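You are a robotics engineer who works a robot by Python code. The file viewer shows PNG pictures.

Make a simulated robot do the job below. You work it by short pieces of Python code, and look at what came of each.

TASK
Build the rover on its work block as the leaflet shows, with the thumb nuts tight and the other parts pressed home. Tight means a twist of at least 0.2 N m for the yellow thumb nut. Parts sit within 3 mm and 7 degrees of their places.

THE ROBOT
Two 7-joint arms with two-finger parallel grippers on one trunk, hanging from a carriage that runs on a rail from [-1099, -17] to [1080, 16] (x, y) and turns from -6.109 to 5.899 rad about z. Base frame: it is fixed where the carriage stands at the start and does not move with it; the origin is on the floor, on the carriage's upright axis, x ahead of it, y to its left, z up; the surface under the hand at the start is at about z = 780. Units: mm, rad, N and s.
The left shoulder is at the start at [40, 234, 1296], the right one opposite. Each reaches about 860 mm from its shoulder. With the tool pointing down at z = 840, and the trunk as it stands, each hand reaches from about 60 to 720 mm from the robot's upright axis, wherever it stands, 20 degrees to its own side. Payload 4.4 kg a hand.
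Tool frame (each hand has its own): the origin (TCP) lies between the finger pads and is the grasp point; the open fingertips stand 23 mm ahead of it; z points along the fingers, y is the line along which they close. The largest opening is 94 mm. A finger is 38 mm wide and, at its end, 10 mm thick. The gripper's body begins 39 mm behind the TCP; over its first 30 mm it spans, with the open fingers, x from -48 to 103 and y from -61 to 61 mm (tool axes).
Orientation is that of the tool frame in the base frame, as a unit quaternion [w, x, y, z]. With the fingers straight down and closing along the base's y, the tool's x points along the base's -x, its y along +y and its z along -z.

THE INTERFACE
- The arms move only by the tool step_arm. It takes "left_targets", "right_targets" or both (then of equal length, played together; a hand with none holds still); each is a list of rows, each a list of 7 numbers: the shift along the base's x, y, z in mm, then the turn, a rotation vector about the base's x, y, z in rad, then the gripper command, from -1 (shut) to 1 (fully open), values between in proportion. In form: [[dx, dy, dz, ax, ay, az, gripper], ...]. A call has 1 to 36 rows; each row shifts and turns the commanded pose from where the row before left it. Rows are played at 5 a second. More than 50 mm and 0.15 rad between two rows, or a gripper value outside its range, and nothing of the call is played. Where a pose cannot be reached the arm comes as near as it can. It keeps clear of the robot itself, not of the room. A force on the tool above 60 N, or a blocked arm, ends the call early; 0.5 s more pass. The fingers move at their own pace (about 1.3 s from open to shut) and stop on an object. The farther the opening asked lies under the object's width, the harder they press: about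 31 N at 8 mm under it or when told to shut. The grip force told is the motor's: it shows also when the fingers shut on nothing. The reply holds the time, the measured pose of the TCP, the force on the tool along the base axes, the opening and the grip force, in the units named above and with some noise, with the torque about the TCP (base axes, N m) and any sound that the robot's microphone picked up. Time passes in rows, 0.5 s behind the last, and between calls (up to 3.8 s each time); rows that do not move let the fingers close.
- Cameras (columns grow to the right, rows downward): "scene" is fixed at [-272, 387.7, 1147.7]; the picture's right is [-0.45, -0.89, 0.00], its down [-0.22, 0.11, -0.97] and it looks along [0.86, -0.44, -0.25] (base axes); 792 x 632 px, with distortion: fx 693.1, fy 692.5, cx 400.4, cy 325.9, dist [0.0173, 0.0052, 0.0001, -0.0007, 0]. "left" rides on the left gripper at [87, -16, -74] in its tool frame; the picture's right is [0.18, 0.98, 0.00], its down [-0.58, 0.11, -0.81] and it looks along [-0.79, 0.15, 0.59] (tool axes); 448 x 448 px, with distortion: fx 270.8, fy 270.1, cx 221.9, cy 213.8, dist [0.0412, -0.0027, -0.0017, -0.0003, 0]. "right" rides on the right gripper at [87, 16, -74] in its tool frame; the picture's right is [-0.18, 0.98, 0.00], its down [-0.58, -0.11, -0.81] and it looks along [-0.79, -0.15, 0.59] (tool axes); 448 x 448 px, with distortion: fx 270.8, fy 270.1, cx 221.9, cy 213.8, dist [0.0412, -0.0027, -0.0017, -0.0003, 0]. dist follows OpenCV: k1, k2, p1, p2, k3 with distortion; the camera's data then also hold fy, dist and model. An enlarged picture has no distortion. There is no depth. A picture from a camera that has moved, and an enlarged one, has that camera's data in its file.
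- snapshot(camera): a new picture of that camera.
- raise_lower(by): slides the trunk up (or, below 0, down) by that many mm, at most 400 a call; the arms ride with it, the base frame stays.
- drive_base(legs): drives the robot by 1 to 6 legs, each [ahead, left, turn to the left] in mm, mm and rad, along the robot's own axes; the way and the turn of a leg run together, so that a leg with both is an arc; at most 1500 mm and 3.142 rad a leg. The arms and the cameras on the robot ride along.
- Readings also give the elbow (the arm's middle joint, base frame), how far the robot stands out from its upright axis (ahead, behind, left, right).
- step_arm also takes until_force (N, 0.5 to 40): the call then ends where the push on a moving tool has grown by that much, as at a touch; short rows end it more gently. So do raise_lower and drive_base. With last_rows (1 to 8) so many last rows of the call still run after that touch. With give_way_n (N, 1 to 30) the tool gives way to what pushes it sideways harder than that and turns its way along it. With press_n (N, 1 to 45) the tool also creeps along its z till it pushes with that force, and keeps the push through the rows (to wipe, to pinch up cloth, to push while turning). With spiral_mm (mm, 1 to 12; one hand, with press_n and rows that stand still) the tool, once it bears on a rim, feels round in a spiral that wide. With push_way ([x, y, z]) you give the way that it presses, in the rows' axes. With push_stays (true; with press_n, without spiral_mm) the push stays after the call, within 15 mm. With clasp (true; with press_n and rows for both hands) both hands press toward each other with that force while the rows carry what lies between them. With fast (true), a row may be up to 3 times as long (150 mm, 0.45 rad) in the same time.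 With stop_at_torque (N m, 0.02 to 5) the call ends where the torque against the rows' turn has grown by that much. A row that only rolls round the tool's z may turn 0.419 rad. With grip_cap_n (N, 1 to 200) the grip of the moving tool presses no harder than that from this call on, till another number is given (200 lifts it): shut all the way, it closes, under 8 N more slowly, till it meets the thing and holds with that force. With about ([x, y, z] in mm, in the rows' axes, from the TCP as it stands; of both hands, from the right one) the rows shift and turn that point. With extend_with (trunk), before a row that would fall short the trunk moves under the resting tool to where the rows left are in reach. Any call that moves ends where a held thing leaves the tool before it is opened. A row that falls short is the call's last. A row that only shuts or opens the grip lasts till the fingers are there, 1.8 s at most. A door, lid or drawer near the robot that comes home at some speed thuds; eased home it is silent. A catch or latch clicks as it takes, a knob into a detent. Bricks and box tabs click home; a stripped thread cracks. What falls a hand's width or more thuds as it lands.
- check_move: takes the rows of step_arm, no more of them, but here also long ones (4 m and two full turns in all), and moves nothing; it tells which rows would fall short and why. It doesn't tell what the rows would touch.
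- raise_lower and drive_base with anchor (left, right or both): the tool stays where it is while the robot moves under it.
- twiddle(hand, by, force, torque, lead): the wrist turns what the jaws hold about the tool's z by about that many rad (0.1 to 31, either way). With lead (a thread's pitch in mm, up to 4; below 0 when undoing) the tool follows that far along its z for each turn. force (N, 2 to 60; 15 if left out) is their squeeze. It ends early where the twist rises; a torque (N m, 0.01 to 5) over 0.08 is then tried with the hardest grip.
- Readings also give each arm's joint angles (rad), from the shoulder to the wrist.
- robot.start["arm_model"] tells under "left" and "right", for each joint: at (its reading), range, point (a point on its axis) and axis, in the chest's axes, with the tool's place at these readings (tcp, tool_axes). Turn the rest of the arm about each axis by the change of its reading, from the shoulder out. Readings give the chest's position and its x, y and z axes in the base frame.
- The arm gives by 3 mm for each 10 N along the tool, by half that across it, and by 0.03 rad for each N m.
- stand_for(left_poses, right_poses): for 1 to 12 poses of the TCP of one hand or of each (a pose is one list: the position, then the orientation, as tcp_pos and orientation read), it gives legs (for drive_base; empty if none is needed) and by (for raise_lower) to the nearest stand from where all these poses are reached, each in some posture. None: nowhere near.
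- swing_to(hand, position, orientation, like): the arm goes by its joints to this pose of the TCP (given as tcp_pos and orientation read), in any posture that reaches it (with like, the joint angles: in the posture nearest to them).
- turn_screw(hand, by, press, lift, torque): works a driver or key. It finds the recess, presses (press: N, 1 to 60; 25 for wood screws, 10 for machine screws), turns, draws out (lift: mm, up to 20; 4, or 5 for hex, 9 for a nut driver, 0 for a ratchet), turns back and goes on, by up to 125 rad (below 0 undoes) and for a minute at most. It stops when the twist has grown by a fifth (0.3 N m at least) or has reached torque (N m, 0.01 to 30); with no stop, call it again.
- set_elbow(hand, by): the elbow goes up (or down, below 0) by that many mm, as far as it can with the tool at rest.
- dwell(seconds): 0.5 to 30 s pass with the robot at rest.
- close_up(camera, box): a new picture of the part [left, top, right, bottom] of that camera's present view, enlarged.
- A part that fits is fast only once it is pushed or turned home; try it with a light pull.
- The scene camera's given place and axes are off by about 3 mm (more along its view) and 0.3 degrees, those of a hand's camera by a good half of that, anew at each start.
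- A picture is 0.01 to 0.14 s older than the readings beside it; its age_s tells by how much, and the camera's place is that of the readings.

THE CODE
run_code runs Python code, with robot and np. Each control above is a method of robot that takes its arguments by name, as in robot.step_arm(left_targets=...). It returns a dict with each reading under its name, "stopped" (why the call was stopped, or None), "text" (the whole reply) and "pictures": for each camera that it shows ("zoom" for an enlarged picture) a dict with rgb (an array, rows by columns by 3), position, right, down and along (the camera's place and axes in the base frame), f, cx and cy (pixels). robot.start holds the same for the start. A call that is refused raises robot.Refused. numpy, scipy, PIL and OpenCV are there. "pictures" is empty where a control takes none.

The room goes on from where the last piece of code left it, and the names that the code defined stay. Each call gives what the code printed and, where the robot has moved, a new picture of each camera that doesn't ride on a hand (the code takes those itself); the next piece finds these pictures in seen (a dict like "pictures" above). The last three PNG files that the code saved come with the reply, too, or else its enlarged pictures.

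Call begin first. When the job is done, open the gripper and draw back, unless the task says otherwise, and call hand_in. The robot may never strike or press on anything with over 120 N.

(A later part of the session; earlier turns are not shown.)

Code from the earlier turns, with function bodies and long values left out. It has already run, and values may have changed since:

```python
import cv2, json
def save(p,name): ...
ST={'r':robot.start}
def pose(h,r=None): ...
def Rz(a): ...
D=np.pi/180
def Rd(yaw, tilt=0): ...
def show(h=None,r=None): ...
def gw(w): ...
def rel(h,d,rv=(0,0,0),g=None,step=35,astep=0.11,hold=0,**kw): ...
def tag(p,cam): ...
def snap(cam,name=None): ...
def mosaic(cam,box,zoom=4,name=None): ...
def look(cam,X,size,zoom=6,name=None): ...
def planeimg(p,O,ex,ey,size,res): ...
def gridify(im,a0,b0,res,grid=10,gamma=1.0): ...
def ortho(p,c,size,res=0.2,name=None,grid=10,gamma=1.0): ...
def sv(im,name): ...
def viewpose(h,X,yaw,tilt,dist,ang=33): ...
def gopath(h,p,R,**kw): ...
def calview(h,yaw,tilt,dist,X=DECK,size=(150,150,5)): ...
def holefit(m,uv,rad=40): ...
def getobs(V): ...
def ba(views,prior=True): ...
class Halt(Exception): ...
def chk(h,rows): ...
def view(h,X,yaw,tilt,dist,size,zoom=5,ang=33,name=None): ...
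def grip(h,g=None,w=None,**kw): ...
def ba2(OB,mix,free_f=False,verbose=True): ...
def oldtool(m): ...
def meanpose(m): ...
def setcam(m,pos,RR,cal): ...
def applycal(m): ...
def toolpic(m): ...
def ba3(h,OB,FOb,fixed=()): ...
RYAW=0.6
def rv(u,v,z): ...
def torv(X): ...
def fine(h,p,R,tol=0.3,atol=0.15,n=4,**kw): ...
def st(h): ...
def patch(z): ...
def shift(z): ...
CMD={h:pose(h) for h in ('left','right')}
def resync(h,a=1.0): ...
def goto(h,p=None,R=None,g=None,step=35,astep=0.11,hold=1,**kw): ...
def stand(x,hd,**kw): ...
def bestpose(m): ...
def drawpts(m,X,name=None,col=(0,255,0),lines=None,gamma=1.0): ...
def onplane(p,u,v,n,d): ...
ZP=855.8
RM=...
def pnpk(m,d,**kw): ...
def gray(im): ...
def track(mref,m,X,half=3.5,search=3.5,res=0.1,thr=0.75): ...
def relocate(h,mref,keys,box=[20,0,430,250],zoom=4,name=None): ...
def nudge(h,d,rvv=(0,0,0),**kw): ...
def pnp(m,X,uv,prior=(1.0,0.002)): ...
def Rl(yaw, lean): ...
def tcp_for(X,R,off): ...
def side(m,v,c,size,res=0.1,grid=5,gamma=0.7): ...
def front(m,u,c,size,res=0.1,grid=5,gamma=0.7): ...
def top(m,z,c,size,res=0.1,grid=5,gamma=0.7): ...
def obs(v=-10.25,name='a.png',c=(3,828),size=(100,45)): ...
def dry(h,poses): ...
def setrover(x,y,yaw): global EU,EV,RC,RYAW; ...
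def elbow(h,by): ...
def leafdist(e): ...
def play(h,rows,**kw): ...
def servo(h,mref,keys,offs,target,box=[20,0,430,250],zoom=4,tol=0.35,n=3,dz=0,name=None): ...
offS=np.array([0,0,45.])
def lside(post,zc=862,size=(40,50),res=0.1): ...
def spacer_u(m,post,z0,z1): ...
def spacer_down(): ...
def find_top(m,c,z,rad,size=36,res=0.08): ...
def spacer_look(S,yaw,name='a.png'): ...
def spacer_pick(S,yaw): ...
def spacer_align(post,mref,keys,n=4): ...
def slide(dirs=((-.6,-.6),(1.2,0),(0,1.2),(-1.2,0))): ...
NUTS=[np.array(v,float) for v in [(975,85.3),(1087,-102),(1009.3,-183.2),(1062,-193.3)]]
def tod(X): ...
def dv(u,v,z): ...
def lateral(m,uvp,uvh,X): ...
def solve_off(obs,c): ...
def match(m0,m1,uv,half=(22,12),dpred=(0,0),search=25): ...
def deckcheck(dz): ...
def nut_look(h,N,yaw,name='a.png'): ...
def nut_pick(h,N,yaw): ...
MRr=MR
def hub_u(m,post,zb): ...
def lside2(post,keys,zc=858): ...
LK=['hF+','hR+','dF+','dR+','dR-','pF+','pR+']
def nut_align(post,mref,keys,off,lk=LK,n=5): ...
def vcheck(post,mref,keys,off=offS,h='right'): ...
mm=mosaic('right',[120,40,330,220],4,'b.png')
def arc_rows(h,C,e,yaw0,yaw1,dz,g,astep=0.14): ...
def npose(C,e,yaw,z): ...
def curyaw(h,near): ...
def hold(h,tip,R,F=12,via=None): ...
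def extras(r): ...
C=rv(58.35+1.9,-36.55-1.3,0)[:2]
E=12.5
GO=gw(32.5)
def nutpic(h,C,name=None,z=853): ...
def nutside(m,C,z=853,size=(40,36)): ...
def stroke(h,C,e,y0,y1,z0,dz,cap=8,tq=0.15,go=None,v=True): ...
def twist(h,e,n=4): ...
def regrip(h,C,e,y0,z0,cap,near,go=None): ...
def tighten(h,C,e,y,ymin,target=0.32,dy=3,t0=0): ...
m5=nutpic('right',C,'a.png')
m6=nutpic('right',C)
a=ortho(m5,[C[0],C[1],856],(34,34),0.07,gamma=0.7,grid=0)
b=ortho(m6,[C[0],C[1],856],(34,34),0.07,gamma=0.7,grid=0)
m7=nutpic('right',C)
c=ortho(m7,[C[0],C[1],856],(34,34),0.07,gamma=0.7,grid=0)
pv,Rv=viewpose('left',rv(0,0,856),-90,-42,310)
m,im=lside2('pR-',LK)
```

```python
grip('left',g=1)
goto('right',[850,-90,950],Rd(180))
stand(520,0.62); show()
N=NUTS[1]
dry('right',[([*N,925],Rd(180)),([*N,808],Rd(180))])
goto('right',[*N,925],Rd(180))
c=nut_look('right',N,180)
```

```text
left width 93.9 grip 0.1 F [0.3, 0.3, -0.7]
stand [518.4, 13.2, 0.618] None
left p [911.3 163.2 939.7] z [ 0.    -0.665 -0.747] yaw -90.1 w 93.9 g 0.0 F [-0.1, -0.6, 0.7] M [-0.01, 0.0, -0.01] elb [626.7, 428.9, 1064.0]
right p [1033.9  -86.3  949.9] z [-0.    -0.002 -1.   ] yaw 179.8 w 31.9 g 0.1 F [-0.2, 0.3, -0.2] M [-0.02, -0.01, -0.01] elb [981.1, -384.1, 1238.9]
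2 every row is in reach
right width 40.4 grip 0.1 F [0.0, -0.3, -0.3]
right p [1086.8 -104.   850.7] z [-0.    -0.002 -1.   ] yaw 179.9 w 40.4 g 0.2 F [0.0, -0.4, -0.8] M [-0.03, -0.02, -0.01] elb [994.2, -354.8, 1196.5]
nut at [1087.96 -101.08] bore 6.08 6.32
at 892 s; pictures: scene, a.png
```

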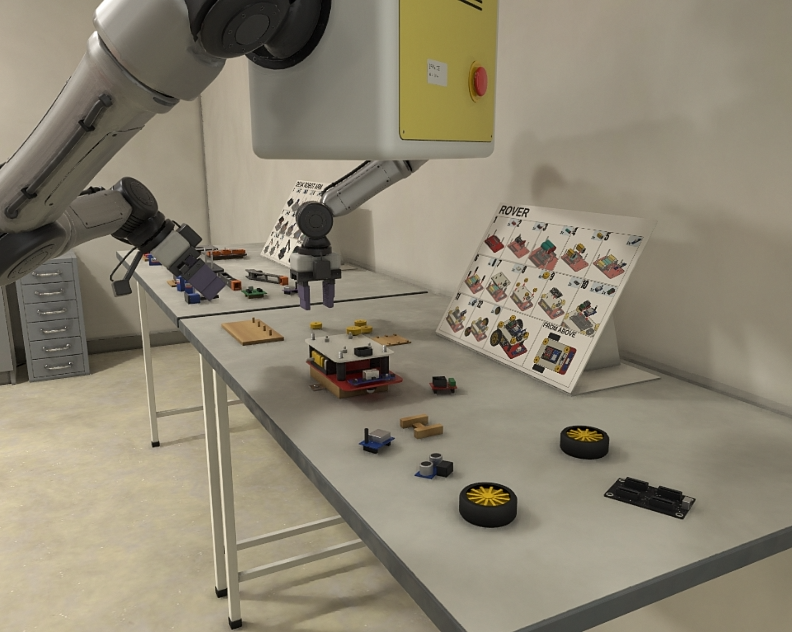

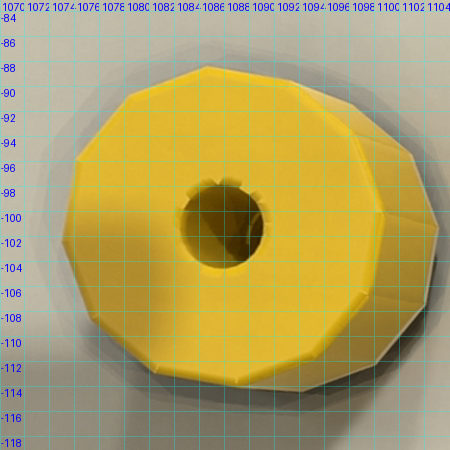

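```python
nut_pick('right',c+[8,0],180)
def nut_inhand(h,zt=16.5,x0=-8,name='a.png'):
    m=mosaic(h,[170,120,290,230],4); tp=toolpic(m)
    im=planeimg(tp,[x0,0,zt],[1,0,0],[0,-1,0],40,0.08); g=gray(im); yy,xx=np.mgrid[:500,:500]; rr=np.hypot(xx-250,yy-250)
    mask=(g<0.55*np.percentile(g[rr<130],70)).astype(np.uint8); mask[rr>100]=0
    n,lab,st_,cen=cv2.connectedComponentsWithStats(mask); i=1+np.argmax(st_[1:,4]); a,b,w,hh=st_[i,:4]
    c=np.array([x0+(a+w/2-250)*.08,(b+hh/2-250)*.08]); print('in hand',c,'bore',w*.08,hh*.08)
    sv(gridify(im,x0,0,0.08,2,0.8),name); return c
ih=nut_inhand('right'); show('right')
```

```text
right width 34.2 grip 0.0 F [-0.4, -0.5, 0.1]
right p [1096.  -101.4  809.3] z [-0.    -0.002 -1.   ] yaw 179.9 w 34.2 g 0.1 F [-0.1, -0.4, 0.2] M [0.02, 0.01, 0.02] elb [998.8, -331.4, 1177.8]
right width 24.9 grip 18.3 F [-0.6, 0.0, 0.7]
in hand [-7.44 -0.12] bore 5.28 6.48
right p [1096.5 -101.6  923.9] z [-0.     0.002 -1.   ] yaw -179.8 w 24.9 g 17.8 F [0.5, 0.0, 0.1] M [0.01, 0.0, -0.02] elb [987.1, -376.5, 1229.5]
at 899 s; pictures: scene, a.png
```

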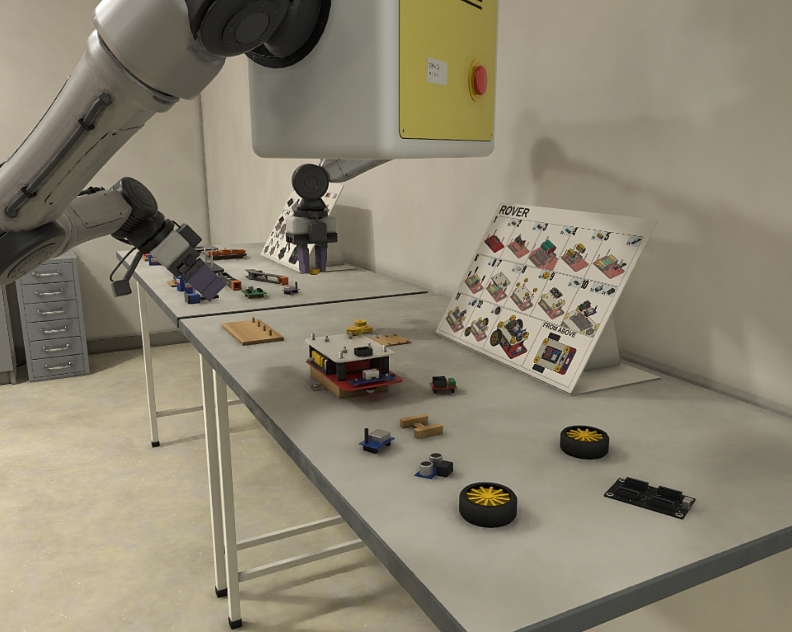

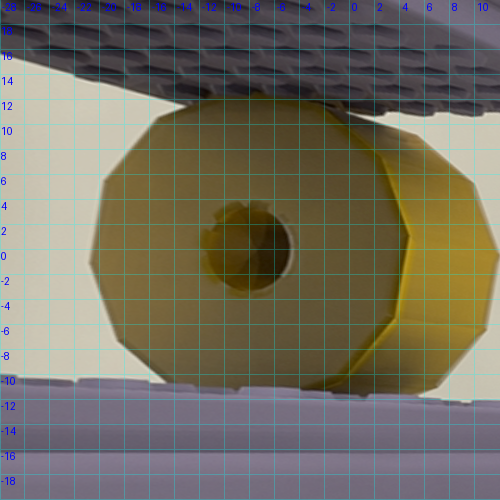

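```python
goto('right',[1030,-50,930],Rd(180.7))
stand(340,0.62); goto('left',pv,Rv)
off=np.array([-8.3,0,29]); OFS=np.array([1.7,-1.3,0])
Rr=Rd(180.7); X=RM['pR+']+OFS
goto('right',tcp_for(X+[0,0,40],Rr,off),Rr); goto('right',tcp_for(X+[0,0,9],Rr,off),Rr,step=10); show()
m,im=lside2('pR+',LK); sv(im,'a.png')
mm,cc=vcheck('pR+',MRr,['pR+','dR+','dR-','dF+','dF-','pF+','pF-','hR+'],off); save(mm,'b.png'); save(MRr,'c.png')
```

```text
stand [337.8, 8.1, 0.615] None
left p [723.1 161.1 940.5] z [-0.003 -0.67  -0.742] yaw -90.1 w 93.9 g 0.0 F [-0.6, 0.4, 0.0] M [0.04, 0.03, -0.02] elb [438.4, 431.5, 1059.3]
right p [795.5  11.7 894.3] z [-0.004  0.002 -1.   ] yaw -179.3 w 24.9 g 18.4 F [0.7, -0.3, 0.6] M [0.0, 0.0, -0.01] elb [834.7, -290.7, 1173.3]
pnp shift [-1.03 -1.11 -1.08] [ 0.01 -0.07 -0.04] res [0.05 0.14 0.42 1.15 0.1 ]
tool in rover [ -1.23 184.06 939.48] rot [-90.9  -42.16   0.58] cmd [  2.02 185.27 939.53]
Traceback (most recent call last):
  File "code131", line 7, in <module>
    mm,cc=vcheck('pR+',MRr,['pR+','dR+','dR-','dF+','dF-','pF+','pF-','hR+'],off); save(mm,'b.png'); save(MRr,'c.png')
          ~~~~~~^^^^^^^^^^^^^^^^^^^^^^^^^^^^^^^^^^^^^^^^^^^^^^^^^^^^^^^^^^^^^^^^^
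  File "code112", line 4, in vcheck
    if len(d)<2: save(m,'b.png'); raise Halt('no features %s'%d)
                                  ^^^^^^^^^^^^^^^^^^^^^^^^^^^^^^
Halt: no features {}
at 906 s; pictures: scene, a.png, b.png
```

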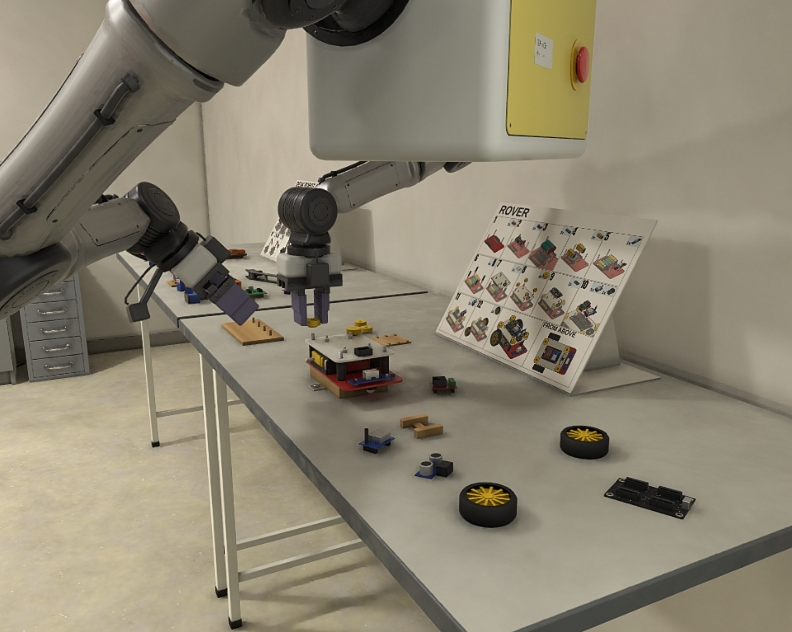

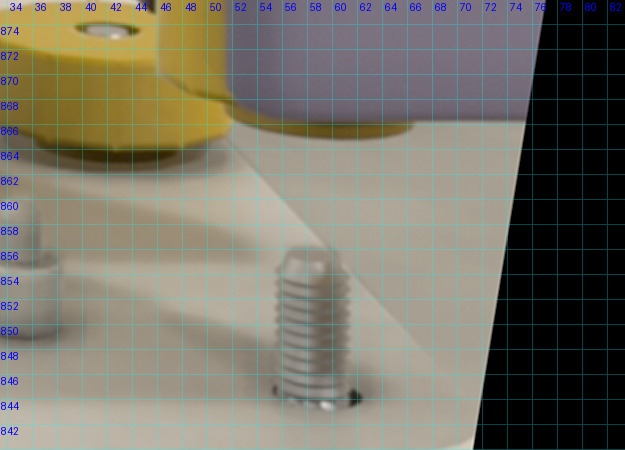

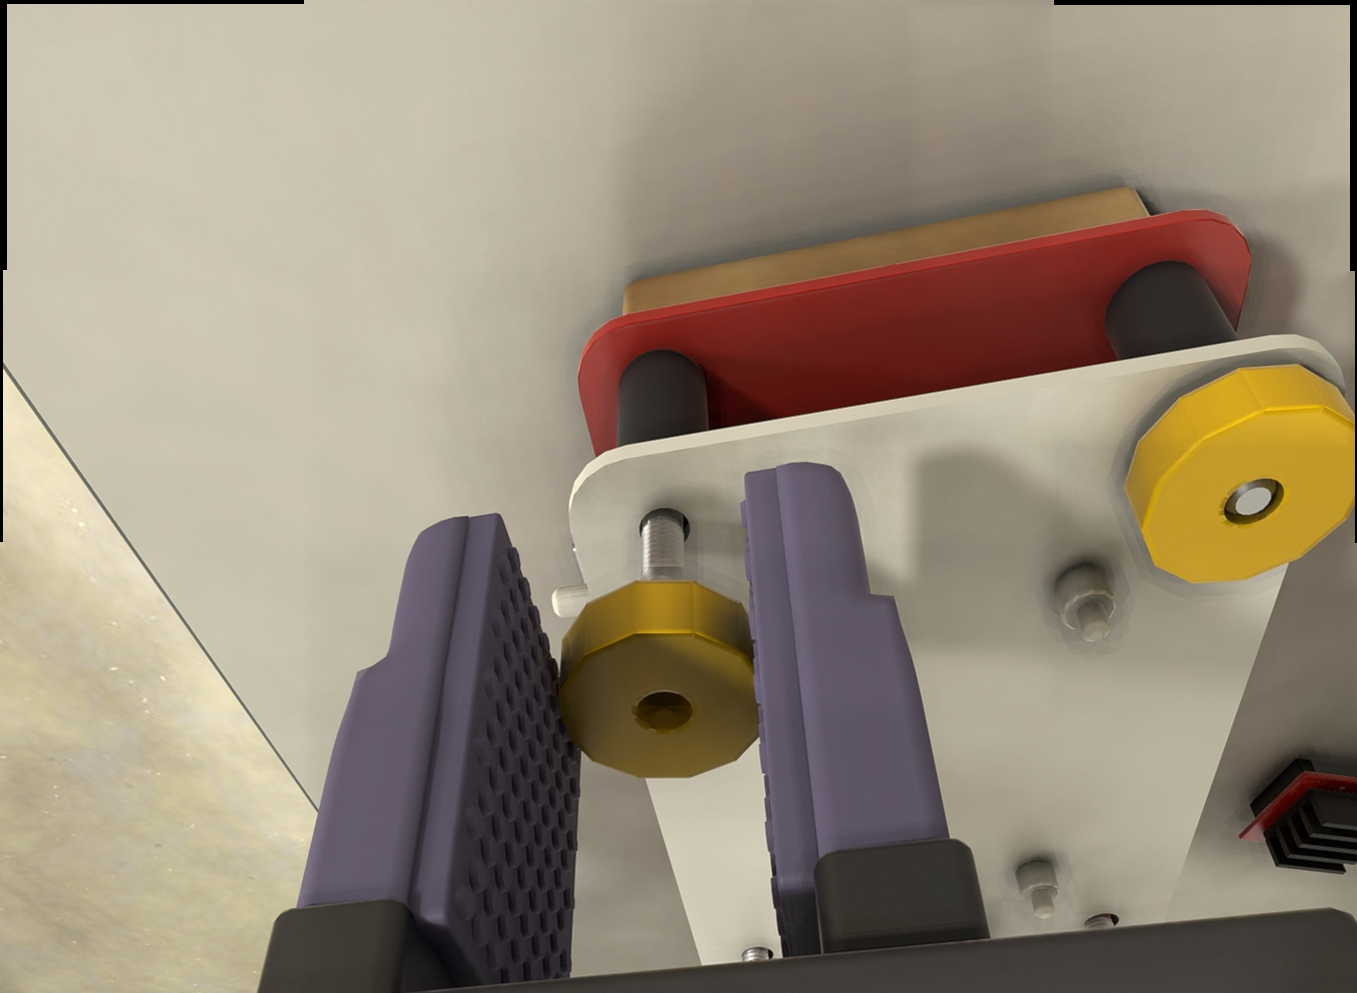

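```python
def facing(m,X,z,size=(40,40),res=0.08,gamma=0.7):
    o=np.array(m['position']); d=np.array([X[0]-o[0],X[1]-o[1],0]); d/=np.linalg.norm(d); ex=np.cross(d,[0,0,1.])
    print(m['cam'],'right axis in rover',(Rz(-RYAW*D)@ex).round(2))
    return gridify(planeimg(m,[X[0],X[1],z],ex,[0,0,1],size,res),0,z,res,2,gamma)
def two(post,z=858,hs=('left','right'),size=(40,44)):
    X=RM[post]+OFS; ims=[]
    for h in hs:
        m=look(h,[X[0],X[1],z],(size[0],size[0],size[1]),zoom=6 if h==hs[0] else 4); ims.append(facing(m,X,z,size))
    sv(np.hstack(ims),'a.png')
nudge('right',[-0.7,0,-6.3]); show('right'); two('pR+')
```

```text
right p [793.5  12.5 887.9] z [-0.004  0.004 -1.   ] yaw -179.3 w 24.9 g 17.6 F [-0.1, 0.1, -0.2] M [0.04, -0.03, -0.02] elb [834.9, -289.7, 1168.4]
left right axis in rover [-0.96 -0.28  0.  ]
right right axis in rover [0.16 0.99 0.  ]
at 906 s; pictures: scene, a.png
```

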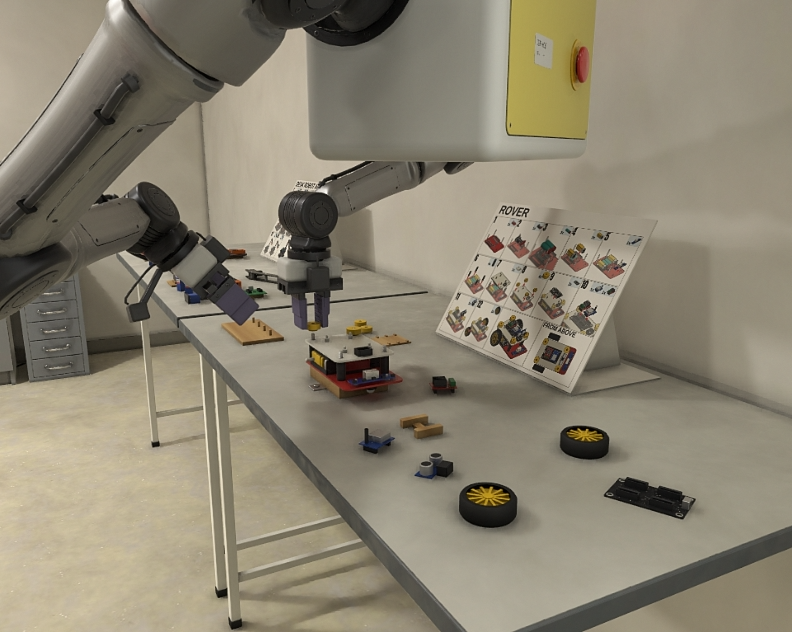

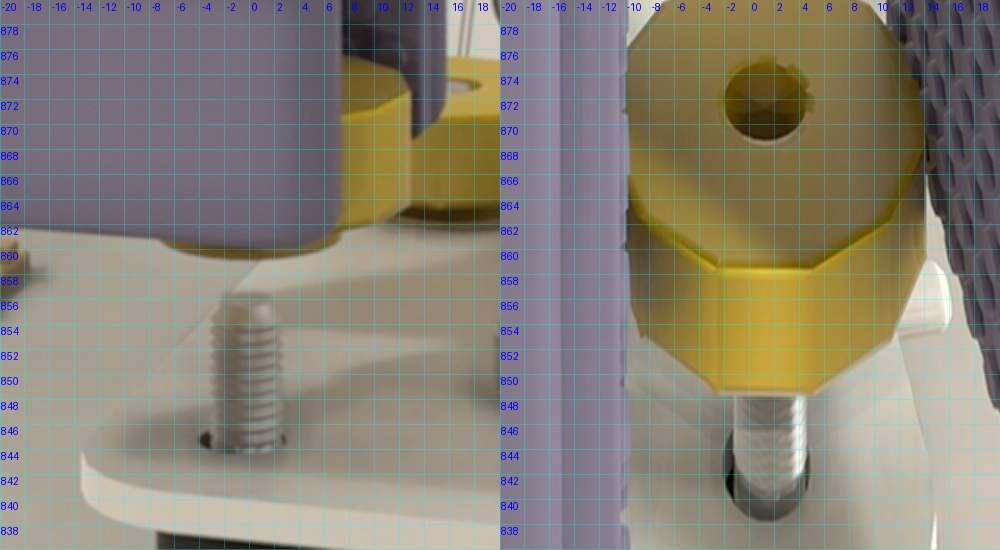

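```python
r=rel('right',[0,0,-13.5],step=0.8,until_force=2); show('right'); two('pR+',z=854)
```

```text
STOPPED: stopped in row 8 (right hand): the force on the tool changed by as much as was asked; the commanded pose now lies on the row's line, as far along as t
right p [794.   12.5 882.8] z [-0.004  0.002 -1.   ] yaw -179.3 w 24.9 g 18.0 F [-0.2, 0.2, -0.3] M [-0.01, 0.03, 0.01] elb [836.0, -286.6, 1164.4]
STOPPED: stopped in row 8 (right hand): the force on the tool changed by as much as was asked; the commanded pose now lies on the row's line, as far along as the tool got
left right axis in rover [-0.96 -0.28  0.  ]
right right axis in rover [0.16 0.99 0.  ]
at 908 s; pictures: scene, a.png
```

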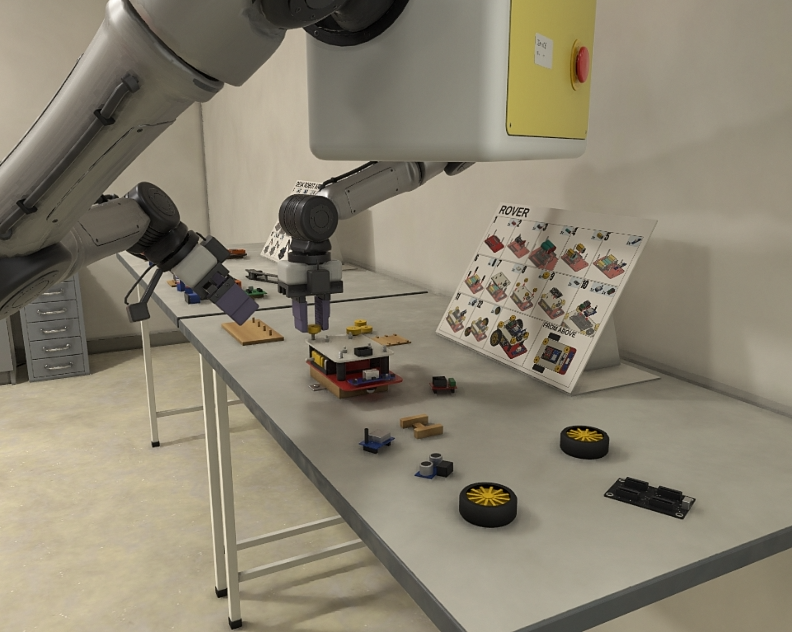

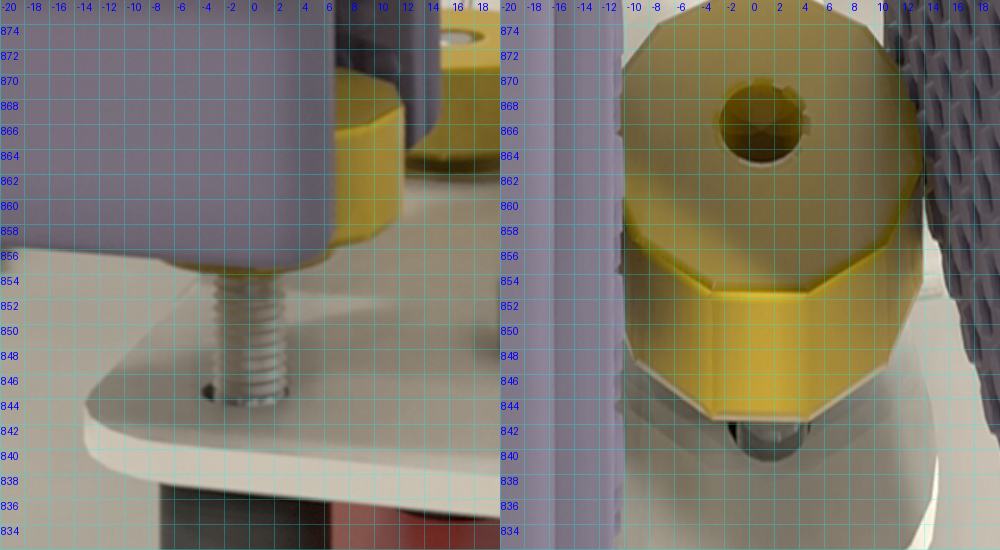

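```python
nudge('right',[-0.8,0.7,0.3]); r=rel('right',[0,0,-8.8],step=0.8,until_force=2); show('right'); two('pR+',z=854)
```

```text
STOPPED: stopped in row 11 (right hand): the force on the tool changed by as much as was asked; the commanded pose now lies on the row's line, as far along as 
right p [793.1  13.7 875.4] z [-0.004  0.002 -1.   ] yaw -179.3 w 24.8 g 17.7 F [-0.1, 0.2, -0.2] M [-0.06, 0.01, 0.03] elb [832.1, -286.2, 1165.7]
STOPPED: stopped in row 11 (right hand): the force on the tool changed by as much as was asked; the commanded pose now lies on the row's line, as far along as the tool got
left right axis in rover [-0.96 -0.28  0.  ]
right right axis in rover [0.15 0.99 0.  ]
at 912 s; pictures: scene, a.png
```

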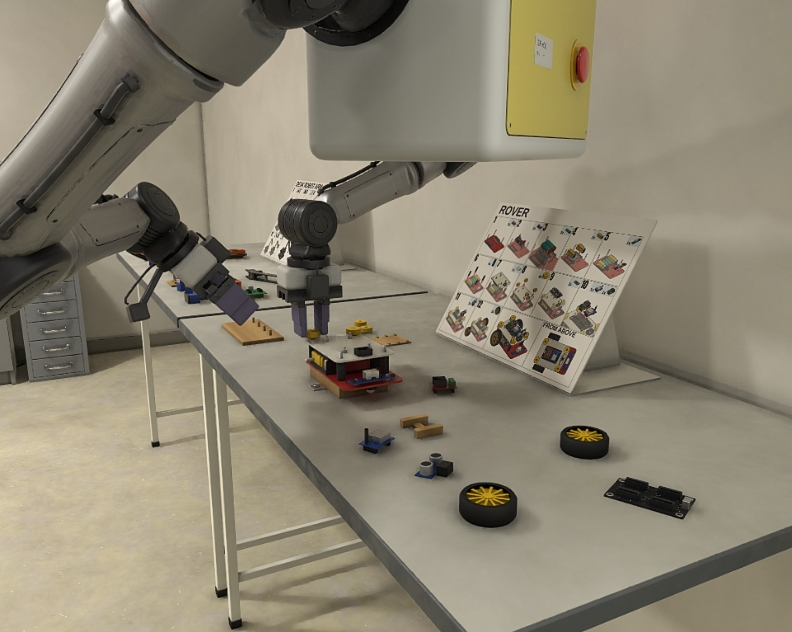

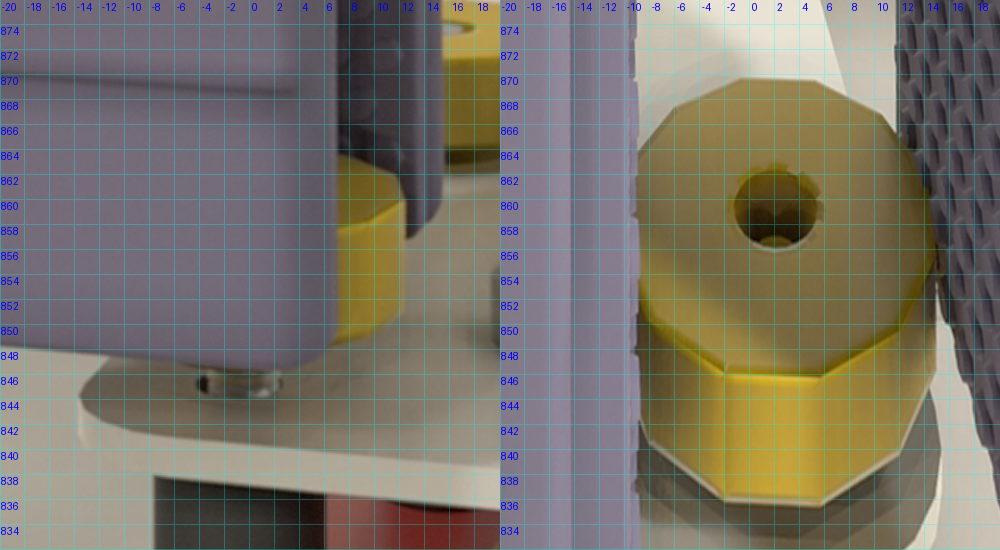

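```python
p,R=CMD['right']; C=(p+R@off)[:2]; print('C',C, torv([*C,0]))
hold('left',np.array([670,-19.4,856.]),Rl(0.7,15),F=12,via=(np.array([640,100,960.]),Rd(-45,-10)))
play('right',[[0,0,0,0,0,0,GO]]*3,check=False)
print(ST['r']["right joints allow a turn about the tool's z of"])
dry('right',[npose(C,E,y,874.8) for y in (180.7,215,248.7,215,180,158.7)])
```

```text
C [784.684  13.658] [59.84  36.929  0.   ]
left width 0.3 grip 8.1 F [0.0, 0.3, 0.1]
STOPPED: stopped in row 9 (left hand): the force on the tool changed by as much as was asked; the commanded pose now lies on the row's line, as far along as th
left p [669.9 -27.3 877.6] z [-0.007  0.256 -0.967] yaw 0.5 w 0.3 g 8.2 F [-2.0, 2.4, 12.0] M [0.0, 0.06, 0.03] elb [531.6, 227.4, 1064.8]
[4.887, -1.745]
11 every row is in reach
at 927 s; pictures: scene
```

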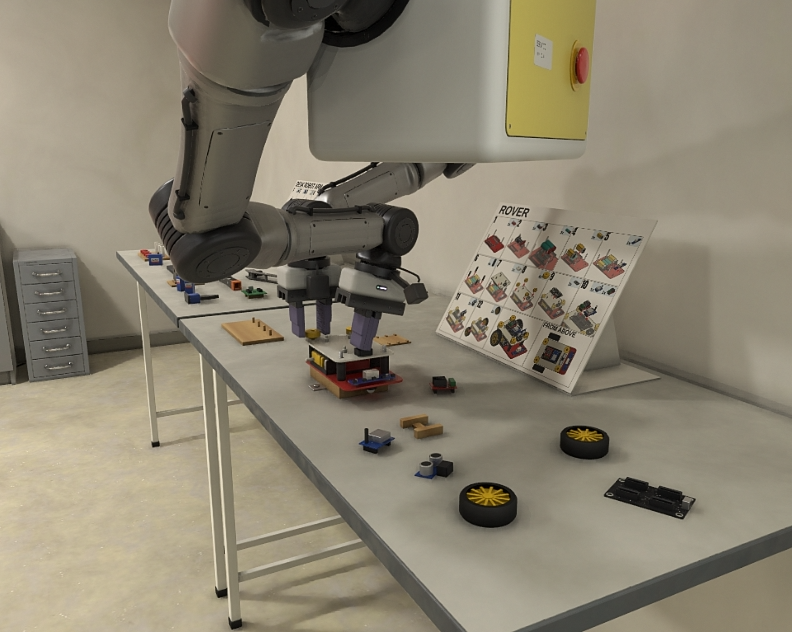

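```python
goto('right',*npose(C,E,180.7,875.0),step=3)
r=stroke('right',C,E,248.7,158.7,875.0,-0.8,cap=10,tq=0.15)
im0=nutside(nutpic('right',C),C)
for i in range(4):
    r=stroke('right',C,E,248.7,158.7,874.6,-0.3,cap=12,tq=0.15)
    if r['stopped']: break
im1=nutside(nutpic('right',C),C)
sv(np.hstack([im0,im1]),'a.png'); show()
```

```text
grip w 24.8 F [2.3, -1.7, -0.2] M [-0.05, 0.01, 0.02] | end yaw 158.6 p [796.9  10.2 875.1] w 23.7 F [-0.6, 0.5, 1.8] M [0.09, -0.03, 0.04]
grip w 23.4 F [1.4, -1.0, 0.1] M [-0.02, -0.01, 0.05] | end yaw 158.8 p [795.6   8.3 873.4] w 23.4 F [0.9, 1.6, -0.6] M [-0.02, 0.03, -0.01]
grip w 23.8 F [2.6, 0.4, 0.4] M [0.03, 0.0, 0.05] | end yaw 158.7 p [797.8   8.8 874.2] w 23.8 F [4.1, 0.4, -0.3] M [-0.06, -0.18, 0.0]
grip w 23.7 F [1.1, -1.3, -0.3] M [-0.01, -0.03, 0.02] | end yaw 158.7 p [799.    8.5 874.2] w 23.7 F [1.9, 0.5, 0.2] M [-0.05, 0.04, 0.02]
grip w 23.7 F [1.4, -0.5, -1.0] M [-0.03, -0.02, 0.03] | end yaw 158.7 p [797.4   8.6 875.3] w 23.7 F [2.5, -0.3, 0.2] M [-0.08, -0.1, -0.03]
left p [670.2 -29.3 878.8] z [-0.005  0.252 -0.968] yaw 0.7 w 0.3 g 8.6 F [-2.1, 0.3, 12.2] M [-0.03, 0.08, -0.01] elb [531.4, 225.0, 1060.9]
right p [797.4   8.6 875.3] z [ 0.006  0.001 -1.   ] yaw 158.6 w 23.7 g 12.1 F [2.5, -0.3, 0.2] M [-0.08, -0.1, -0.03] elb [829.2, -297.2, 1157.8]
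at 967 s; pictures: scene, a.png
```

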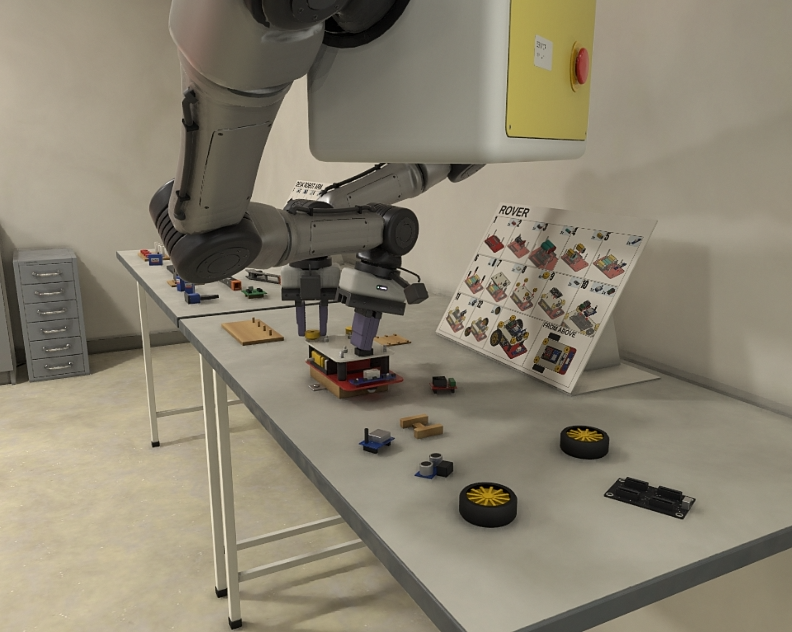

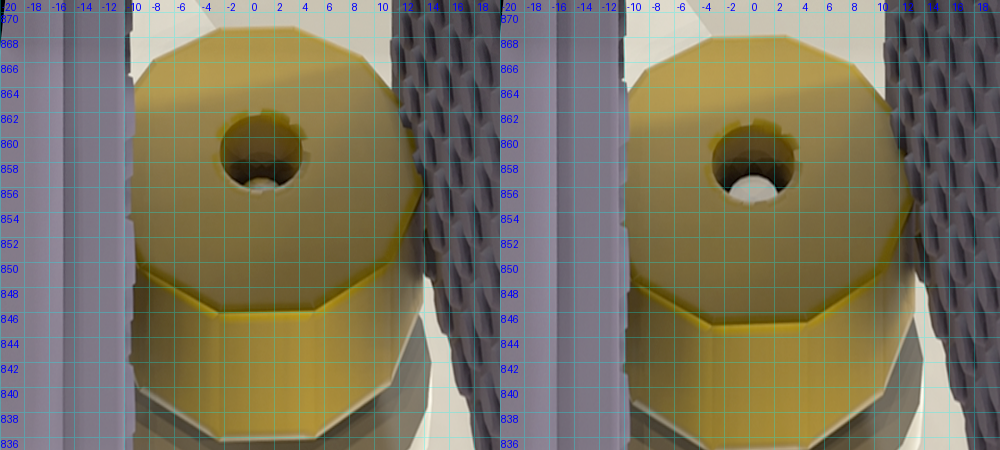

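```python
def run_strokes(h,C,e,y0,y1,n,z0=874.4,tq=0.15):
    for i in range(n):
        r=stroke(h,C,e,y0,y1,z0,-abs(y0-y1)/360,cap=12,tq=tq,v=False); st=r['stopped']
        t,F=twist(h,e,2); print(i,'yaw %.1f'%curyaw(h,y1),'z %.1f'%pose(h)[0][2],'w %.1f'%ST['r'][h+'_width'],'twist %.3f'%t,F.round(1))
        if st or t>0.11: break
run_strokes('right',C,E,248.7,158.7,16)
im2=nutside(nutpic('right',C),C)
sv(np.hstack([im1,im2]),'a.png'); show()
```

```text
0 yaw 158.7 z 875.3 w 23.7 twist 0.024 [2.6 1.  0.1]
1 yaw 158.7 z 874.6 w 24.0 twist -0.021 [-1.2  0.4 -0.3]
2 yaw 158.8 z 874.7 w 23.7 twist -0.046 [2.2 0.4 0.9]
3 yaw 158.6 z 874.0 w 23.7 twist 0.044 [ 2.7  0.6 -0.1]
4 yaw 158.7 z 873.6 w 23.3 twist 0.047 [ 2.9  1.2 -0.2]
5 yaw 158.7 z 874.1 w 23.8 twist -0.014 [-1.   0.   2.5]
6 yaw 158.8 z 873.5 w 23.7 twist -0.025 [ 1.4 -0.6  0.5]
7 yaw 158.7 z 874.5 w 23.7 twist -0.002 [ 1.6 -0.8 -0.2]
8 yaw 158.7 z 873.6 w 23.5 twist -0.035 [-1.2  0.4 -0.3]
9 yaw 158.8 z 876.6 w 23.6 twist -0.014 [ 1.2 -1.2 -0.2]
10 yaw 158.8 z 873.9 w 23.5 twist 0.031 [-1.6 -0.1  0.2]
11 yaw 158.8 z 875.8 w 23.5 twist 0.069 [1.2 0.7 2.5]
12 yaw 158.7 z 874.9 w 25.1 twist 0.034 [-0.4  0.5  0.6]
STOPPED: stopped in row 5 (right hand): the torque grew by the amount asked; the commanded pose is now the measured one
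13 yaw 223.6 z 874.2 w 23.2 twist -0.018 [ 1.1 -1.5  0.4]
left p [672.7 -29.3 877.2] z [-0.005  0.252 -0.968] yaw 0.6 w 0.3 g 8.3 F [-1.0, 1.0, 12.6] M [-0.04, 0.03, 0.04] elb [530.7, 224.0, 1064.4]
right p [794.   22.3 874.2] z [ 0.003 -0.001 -1.   ] yaw -136.6 w 23.2 g 11.5 F [0.5, -1.1, -0.5] M [0.01, -0.02, 0.0] elb [840.7, -267.2, 1171.5]
at 1099 s; pictures: scene, a.png
```

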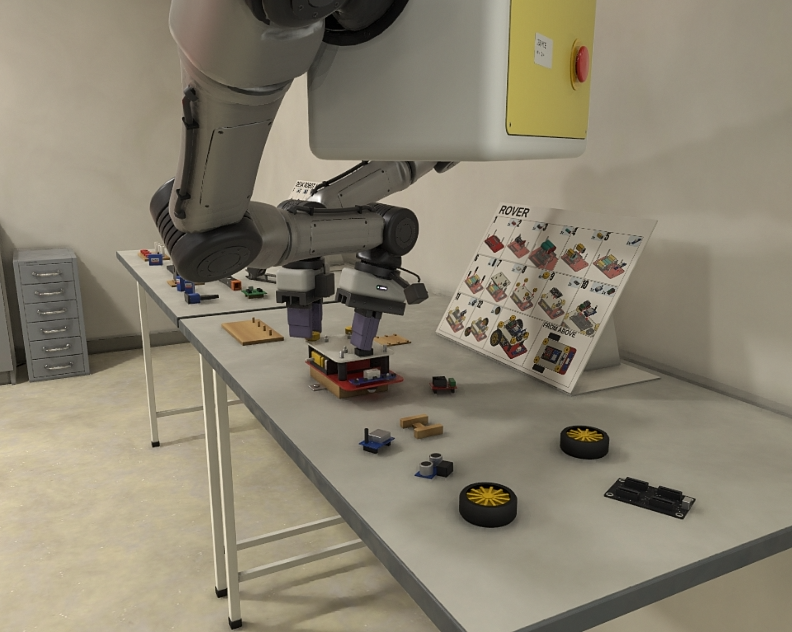

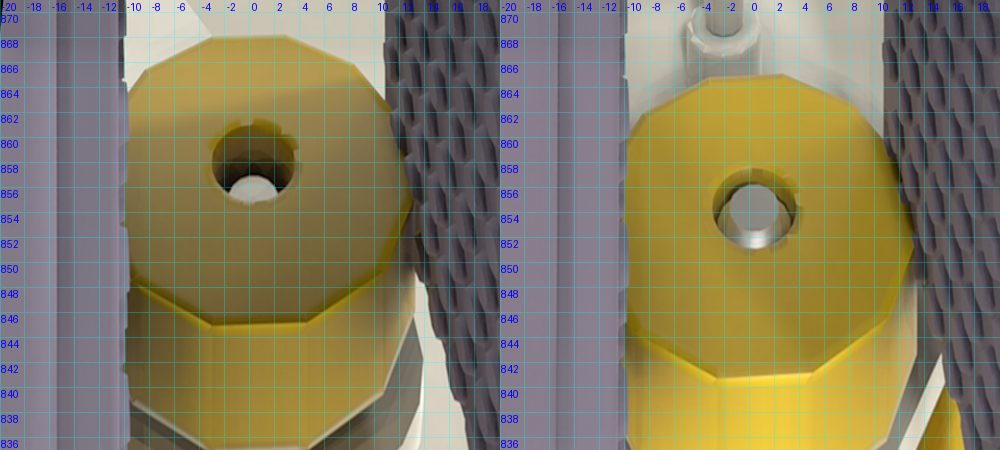

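```python
r=play('right',[[0,0,0,0,0,0,-1]]*3,check=False,grip_cap_n=30); print(r['right_width'],r['right_grip_force'])
y=curyaw('right',220)
y,t=tighten('right',C,E,y,165,target=0.31,dy=1.5); show()
```

```text
23.1 29.6
yaw 222.1 twist 0.094 F [-0.6 -1.2  0.7] w 23.1
yaw 220.6 twist 0.144 F [-1.5 -0.3 -0.1] w 23.1
yaw 219.1 twist 0.067 F [-1.4 -0.4  0.2] w 23.1
yaw 217.6 twist 0.110 F [-1.2 -0.5  0.3] w 23.1
yaw 216.1 twist 0.142 F [-1.8 -0.6  0.2] w 23.1
yaw 214.6 twist 0.140 F [-2.   0.   0.3] w 23.1
yaw 213.1 twist 0.097 F [-1.2 -1.   0.3] w 23.1
yaw 211.6 twist 0.077 F [ 1.5 -1.2 -0.6] w 23.1
yaw 210.1 twist 0.086 F [-1.  -0.6 -0.2] w 23.1
yaw 208.6 twist 0.079 F [-1.  -0.6 -0.1] w 23.1
yaw 207.1 twist 0.118 F [-1.2 -0.3  0.2] w 23.1
yaw 205.6 twist 0.153 F [-2.6 -0.6  0.4] w 23.1
yaw 204.1 twist 0.068 F [-1.3 -0.8  0. ] w 23.1
yaw 202.6 twist 0.148 F [ 1.  -0.6  0.6] w 23.1
yaw 201.1 twist 0.062 F [0.8 0.5 0.1] w 23.1
yaw 199.6 twist 0.123 F [ 1.4 -1.8  0.1] w 23.1
yaw 198.1 twist 0.148 F [ 1.4 -1.8 -0.6] w 23.1
yaw 196.6 twist 0.119 F [ 0.6 -1.6  0. ] w 23.1
yaw 195.1 twist 0.111 F [-1.3 -1.1 -0.1] w 23.1
yaw 193.6 twist 0.116 F [-0.8 -0.5  0.2] w 23.1
yaw 192.1 twist 0.081 F [ 0.5 -1.4 -0.4] w 23.1
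yaw 190.6 twist 0.157 F [ 1.  -1.2 -0.2] w 23.1
yaw 189.1 twist 0.126 F [-1.4 -0.6  0. ] w 23.1
yaw 187.6 twist 0.095 F [ 0.4 -2.4  0.3] w 23.1
yaw 186.1 twist 0.100 F [-1.1 -1.7 -0.4] w 23.1
yaw 184.6 twist 0.138 F [ 0.4 -1.7  0.6] w 23.1
yaw 183.1 twist 0.121 F [-1.9 -1.2 -0.6] w 23.1
yaw 181.6 twist 0.097 F [ 1.6 -1.8 -0.2] w 23.1
yaw 180.1 twist 0.121 F [ 1.2 -1.9 -0.7] w 23.1
yaw 178.6 twist 0.123 F [-0.7 -1.   0.2] w 23.1
yaw 177.1 twist 0.060 F [ 0.4 -2.4  0.2] w 23.1
yaw 175.6 twist 0.125 F [ 1.8 -1.8 -0.6] w 23.1
yaw 174.1 twist 0.121 F [-1.  -1.   0.4] w 23.1
yaw 172.6 twist 0.090 F [-1.8 -1.  -0.2] w 23.1
yaw 171.1 twist 0.083 F [ 0.9 -1.1 -0.4] w 23.1
yaw 169.6 twist 0.105 F [ 1.  -2.2  0. ] w 23.1
yaw 168.1 twist 0.120 F [ 2.5 -0.2 -0.4] w 23.1
yaw 166.6 twist 0.113 F [ 1.  -1.6 -0. ] w 23.1
yaw 165.1 twist 0.088 F [ 1.  -1.6 -0.5] w 23.1
left p [672.6 -29.3 876.9] z [-0.005  0.252 -0.968] yaw 0.6 w 0.3 g 8.6 F [-1.1, 1.1, 12.1] M [-0.02, 0.06, 0.01] elb [530.7, 224.0, 1064.4]
right p [797.   10.8 875. ] z [ 0.003 -0.004 -1.   ] yaw 164.9 w 23.1 g 29.9 F [0.8, -1.7, -0.3] M [-0.01, 0.01, 0.12] elb [829.8, -290.5, 1154.1]
at 1141 s; pictures: scene
```

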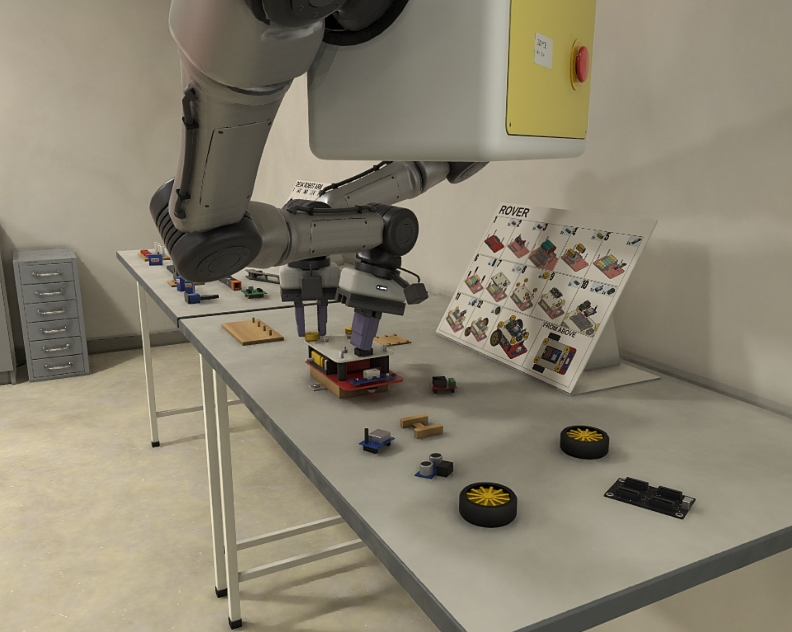

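```python
def tighten(h,C,e,y,ymin,target=0.32,dy=3,t0=0):
    L=[]
    while y-dy>=ymin:
        play(h,arc_rows(h,C,e,y,y-dy,0,-1),check=False); y-=dy
        t,F=twist(h,e,1); t-=t0
        if t>0.17: t,F=twist(h,e,5); t-=t0
        L.append('%.0f:%.2f'%(y,t))
        if t>=target: break
        if t>0.2: dy=min(dy,1)
    print(' '.join(L),'F',F.round(1),'w',ST['r'][h+'_width']); return y,t
regrip('right',C,E,255,874.4,30,165)
y,t=tighten('right',C,E,255,160,target=0.31,dy=2); show()
```

```text
free -0.010 [ 0.1  0.5 -0.5] gripped w 23.3 g 31.0 twist 0.010 [2.1 0.5 0.3]
253:0.11 251:0.45 F [ 2.3 -1.3 -0.1] w 23.4
left p [672.5 -29.4 876.9] z [-0.005  0.252 -0.968] yaw 0.4 w 0.3 g 8.5 F [-1.7, 0.5, 12.2] M [-0.06, 0.07, -0.06] elb [531.8, 223.7, 1062.8]
right p [788.5  26.7 874.2] z [ 0.009  0.001 -1.   ] yaw -109.0 w 23.4 g 30.9 F [2.3, -1.7, -0.4] M [-0.01, 0.01, 0.47] elb [849.4, -263.5, 1180.7]
at 1151 s; pictures: scene
```

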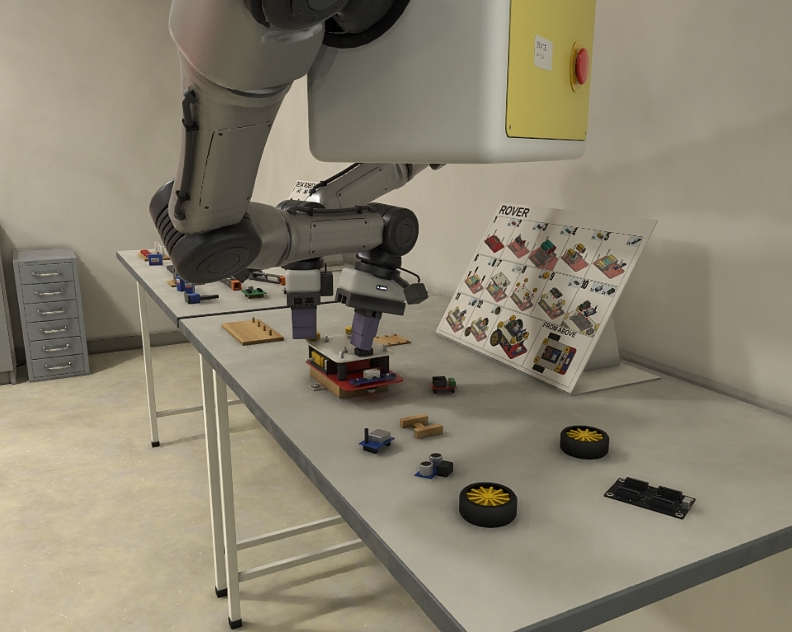

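```python
regrip('right',C,E,209,874.4,30,250)
y,t=tighten('right',C,E,209,195,target=0.28,dy=1)
play('right',[[0,0,0,0,0,0,GO]]*3,check=False)
im3=nutside(nutpic('right',C),C); sv(im3,'a.png')
rel('right',[0,0,30],step=10); goto('right',[850,-60,950],Rd(180))
resync('left'); rel('left',[0,0,8],step=2); rel('left',[0,0,55],step=20)
goto('left',np.array([640,100,960.]),Rd(-45,-10)); grip('left',g=1); goto('left',pv,Rv)
m,im=lside2('pR+',LK); sv(im,'b.png'); save(m,'c.png'); show()
```

```text
free -0.001 [ 0.2 -0.   0. ] gripped w 23.4 g 30.7 twist 0.007 [ 0.7 -0.8 -0.1]
208:0.30 F [-0.5 -0.9  0.1] w 23.4
left width 93.4 grip 0.1 F [0.0, 0.5, 0.2]
pnp shift [-2.34 -1.37 -1.41] [-0.03 -0.14 -0.09] res [0.44 0.41 0.47 1.76 0.34]
tool in rover [ -0.56 184.62 937.18] rot [-91.2  -42.     0.98] cmd [  2.18 185.62 939.26]
left p [725.  162.5 938.8] z [ 0.003 -0.668 -0.744] yaw -89.9 w 93.4 g 0.0 F [-0.2, 0.2, 0.0] M [-0.02, 0.01, -0.03] elb [458.7, 454.9, 1101.5]
right p [849.7 -59.1 950.6] z [-0.004  0.    -1.   ] yaw 179.8 w 32.1 g 0.1 F [0.0, 0.1, 0.6] M [0.04, 0.0, 0.02] elb [812.8, -364.6, 1225.3]
at 1171 s; pictures: scene, a.png, b.png, c.png
```

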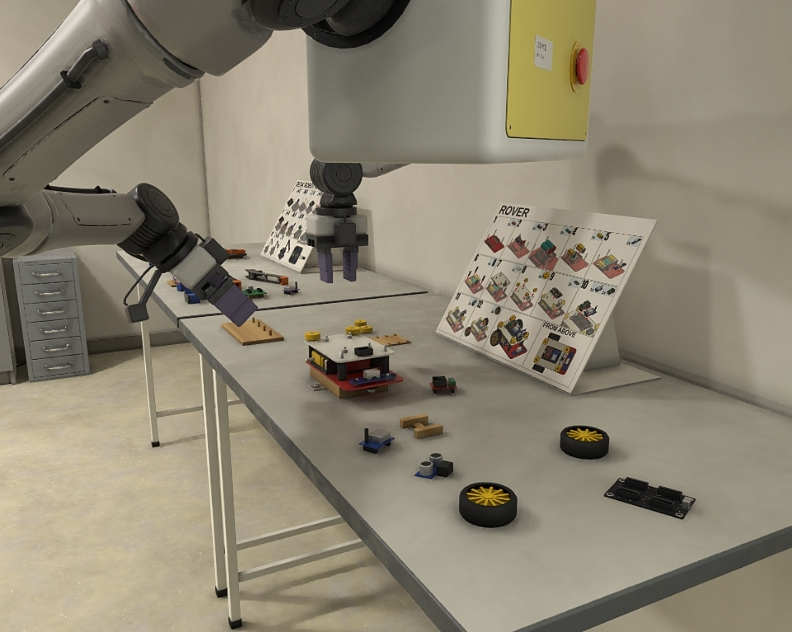

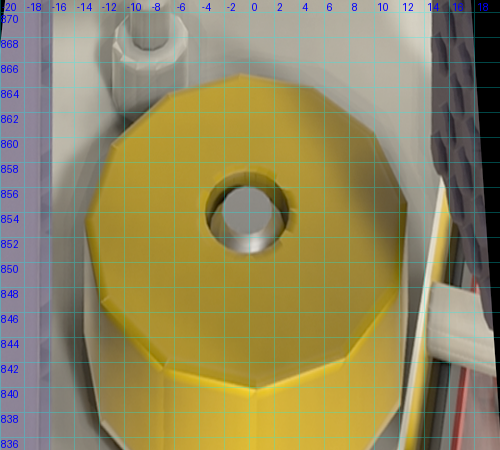

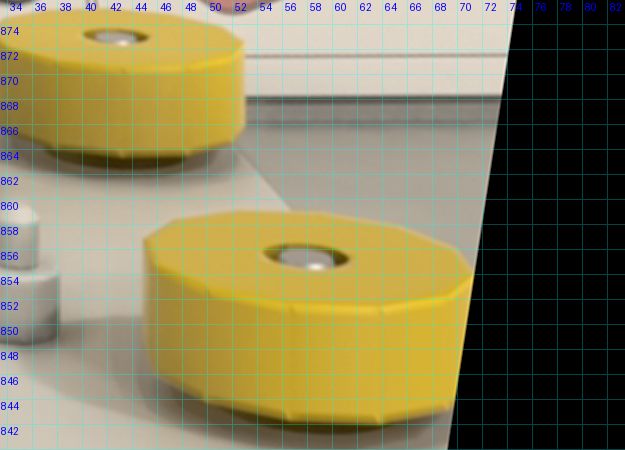

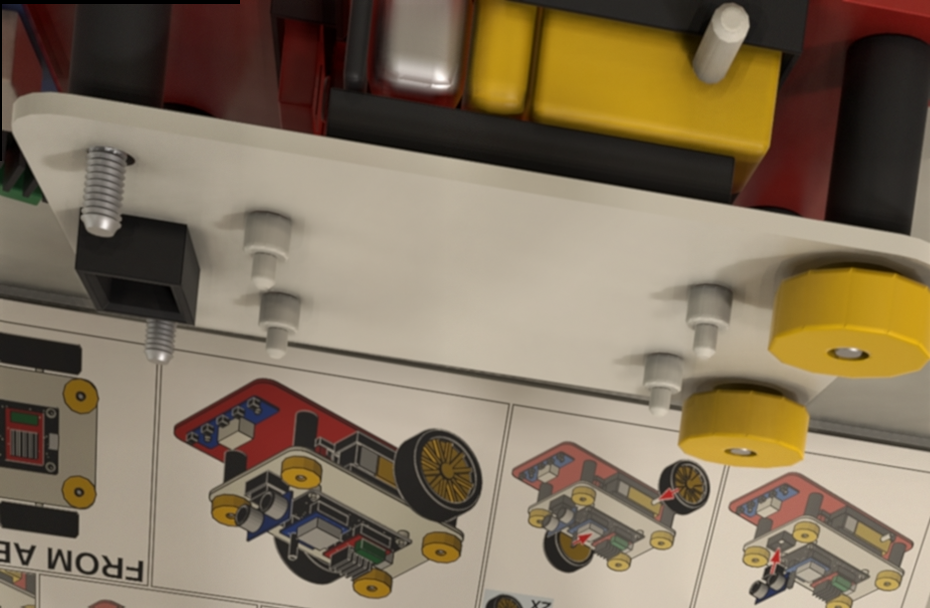

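```python
stand(530,0.72); show()
N=NUTS[3]
dry('right',[([*N,925],Rd(180)),([*N,808],Rd(180))])
goto('right',[*N,925],Rd(180)); show('right')
c=nut_look('right',N,180); save(snap('right'),'b.png')
```

```text
stand [533.5, 8.8, 0.723] None
left p [898.9 204.8 939. ] z [ 0.074 -0.664 -0.744] yaw -83.8 w 93.4 g 0.1 F [0.6, 0.7, 0.0] M [0.02, 0.01, -0.01] elb [602.8, 465.7, 1104.4]
right p [1046.5   -3.   951.4] z [-0.004 -0.    -1.   ] yaw -174.2 w 32.1 g 0.1 F [0.0, -0.2, -0.1] M [-0.02, 0.01, 0.0] elb [1046.0, -307.9, 1225.7]
3 every row is in reach
right p [1061.4 -192.6  925.3] z [ 0.004  0.004 -1.   ] yaw -179.9 w 32.1 g 0.0 F [0.7, 0.7, -0.1] M [-0.02, 0.01, 0.01] elb [962.0, -428.1, 1294.2]
right width 40.0 grip 0.0 F [0.3, -0.2, 0.7]
right p [1061.8 -193.6  846.8] z [ 0.004  0.002 -1.   ] yaw -180.0 w 40.0 g 0.2 F [-0.2, 0.3, -0.3] M [0.03, 0.04, 0.02] elb [988.8, -397.9, 1257.1]
nut at [1063.6  -194.22] bore 5.6000000000000005 6.16
at 1178 s; pictures: scene, a.png, b.png
```

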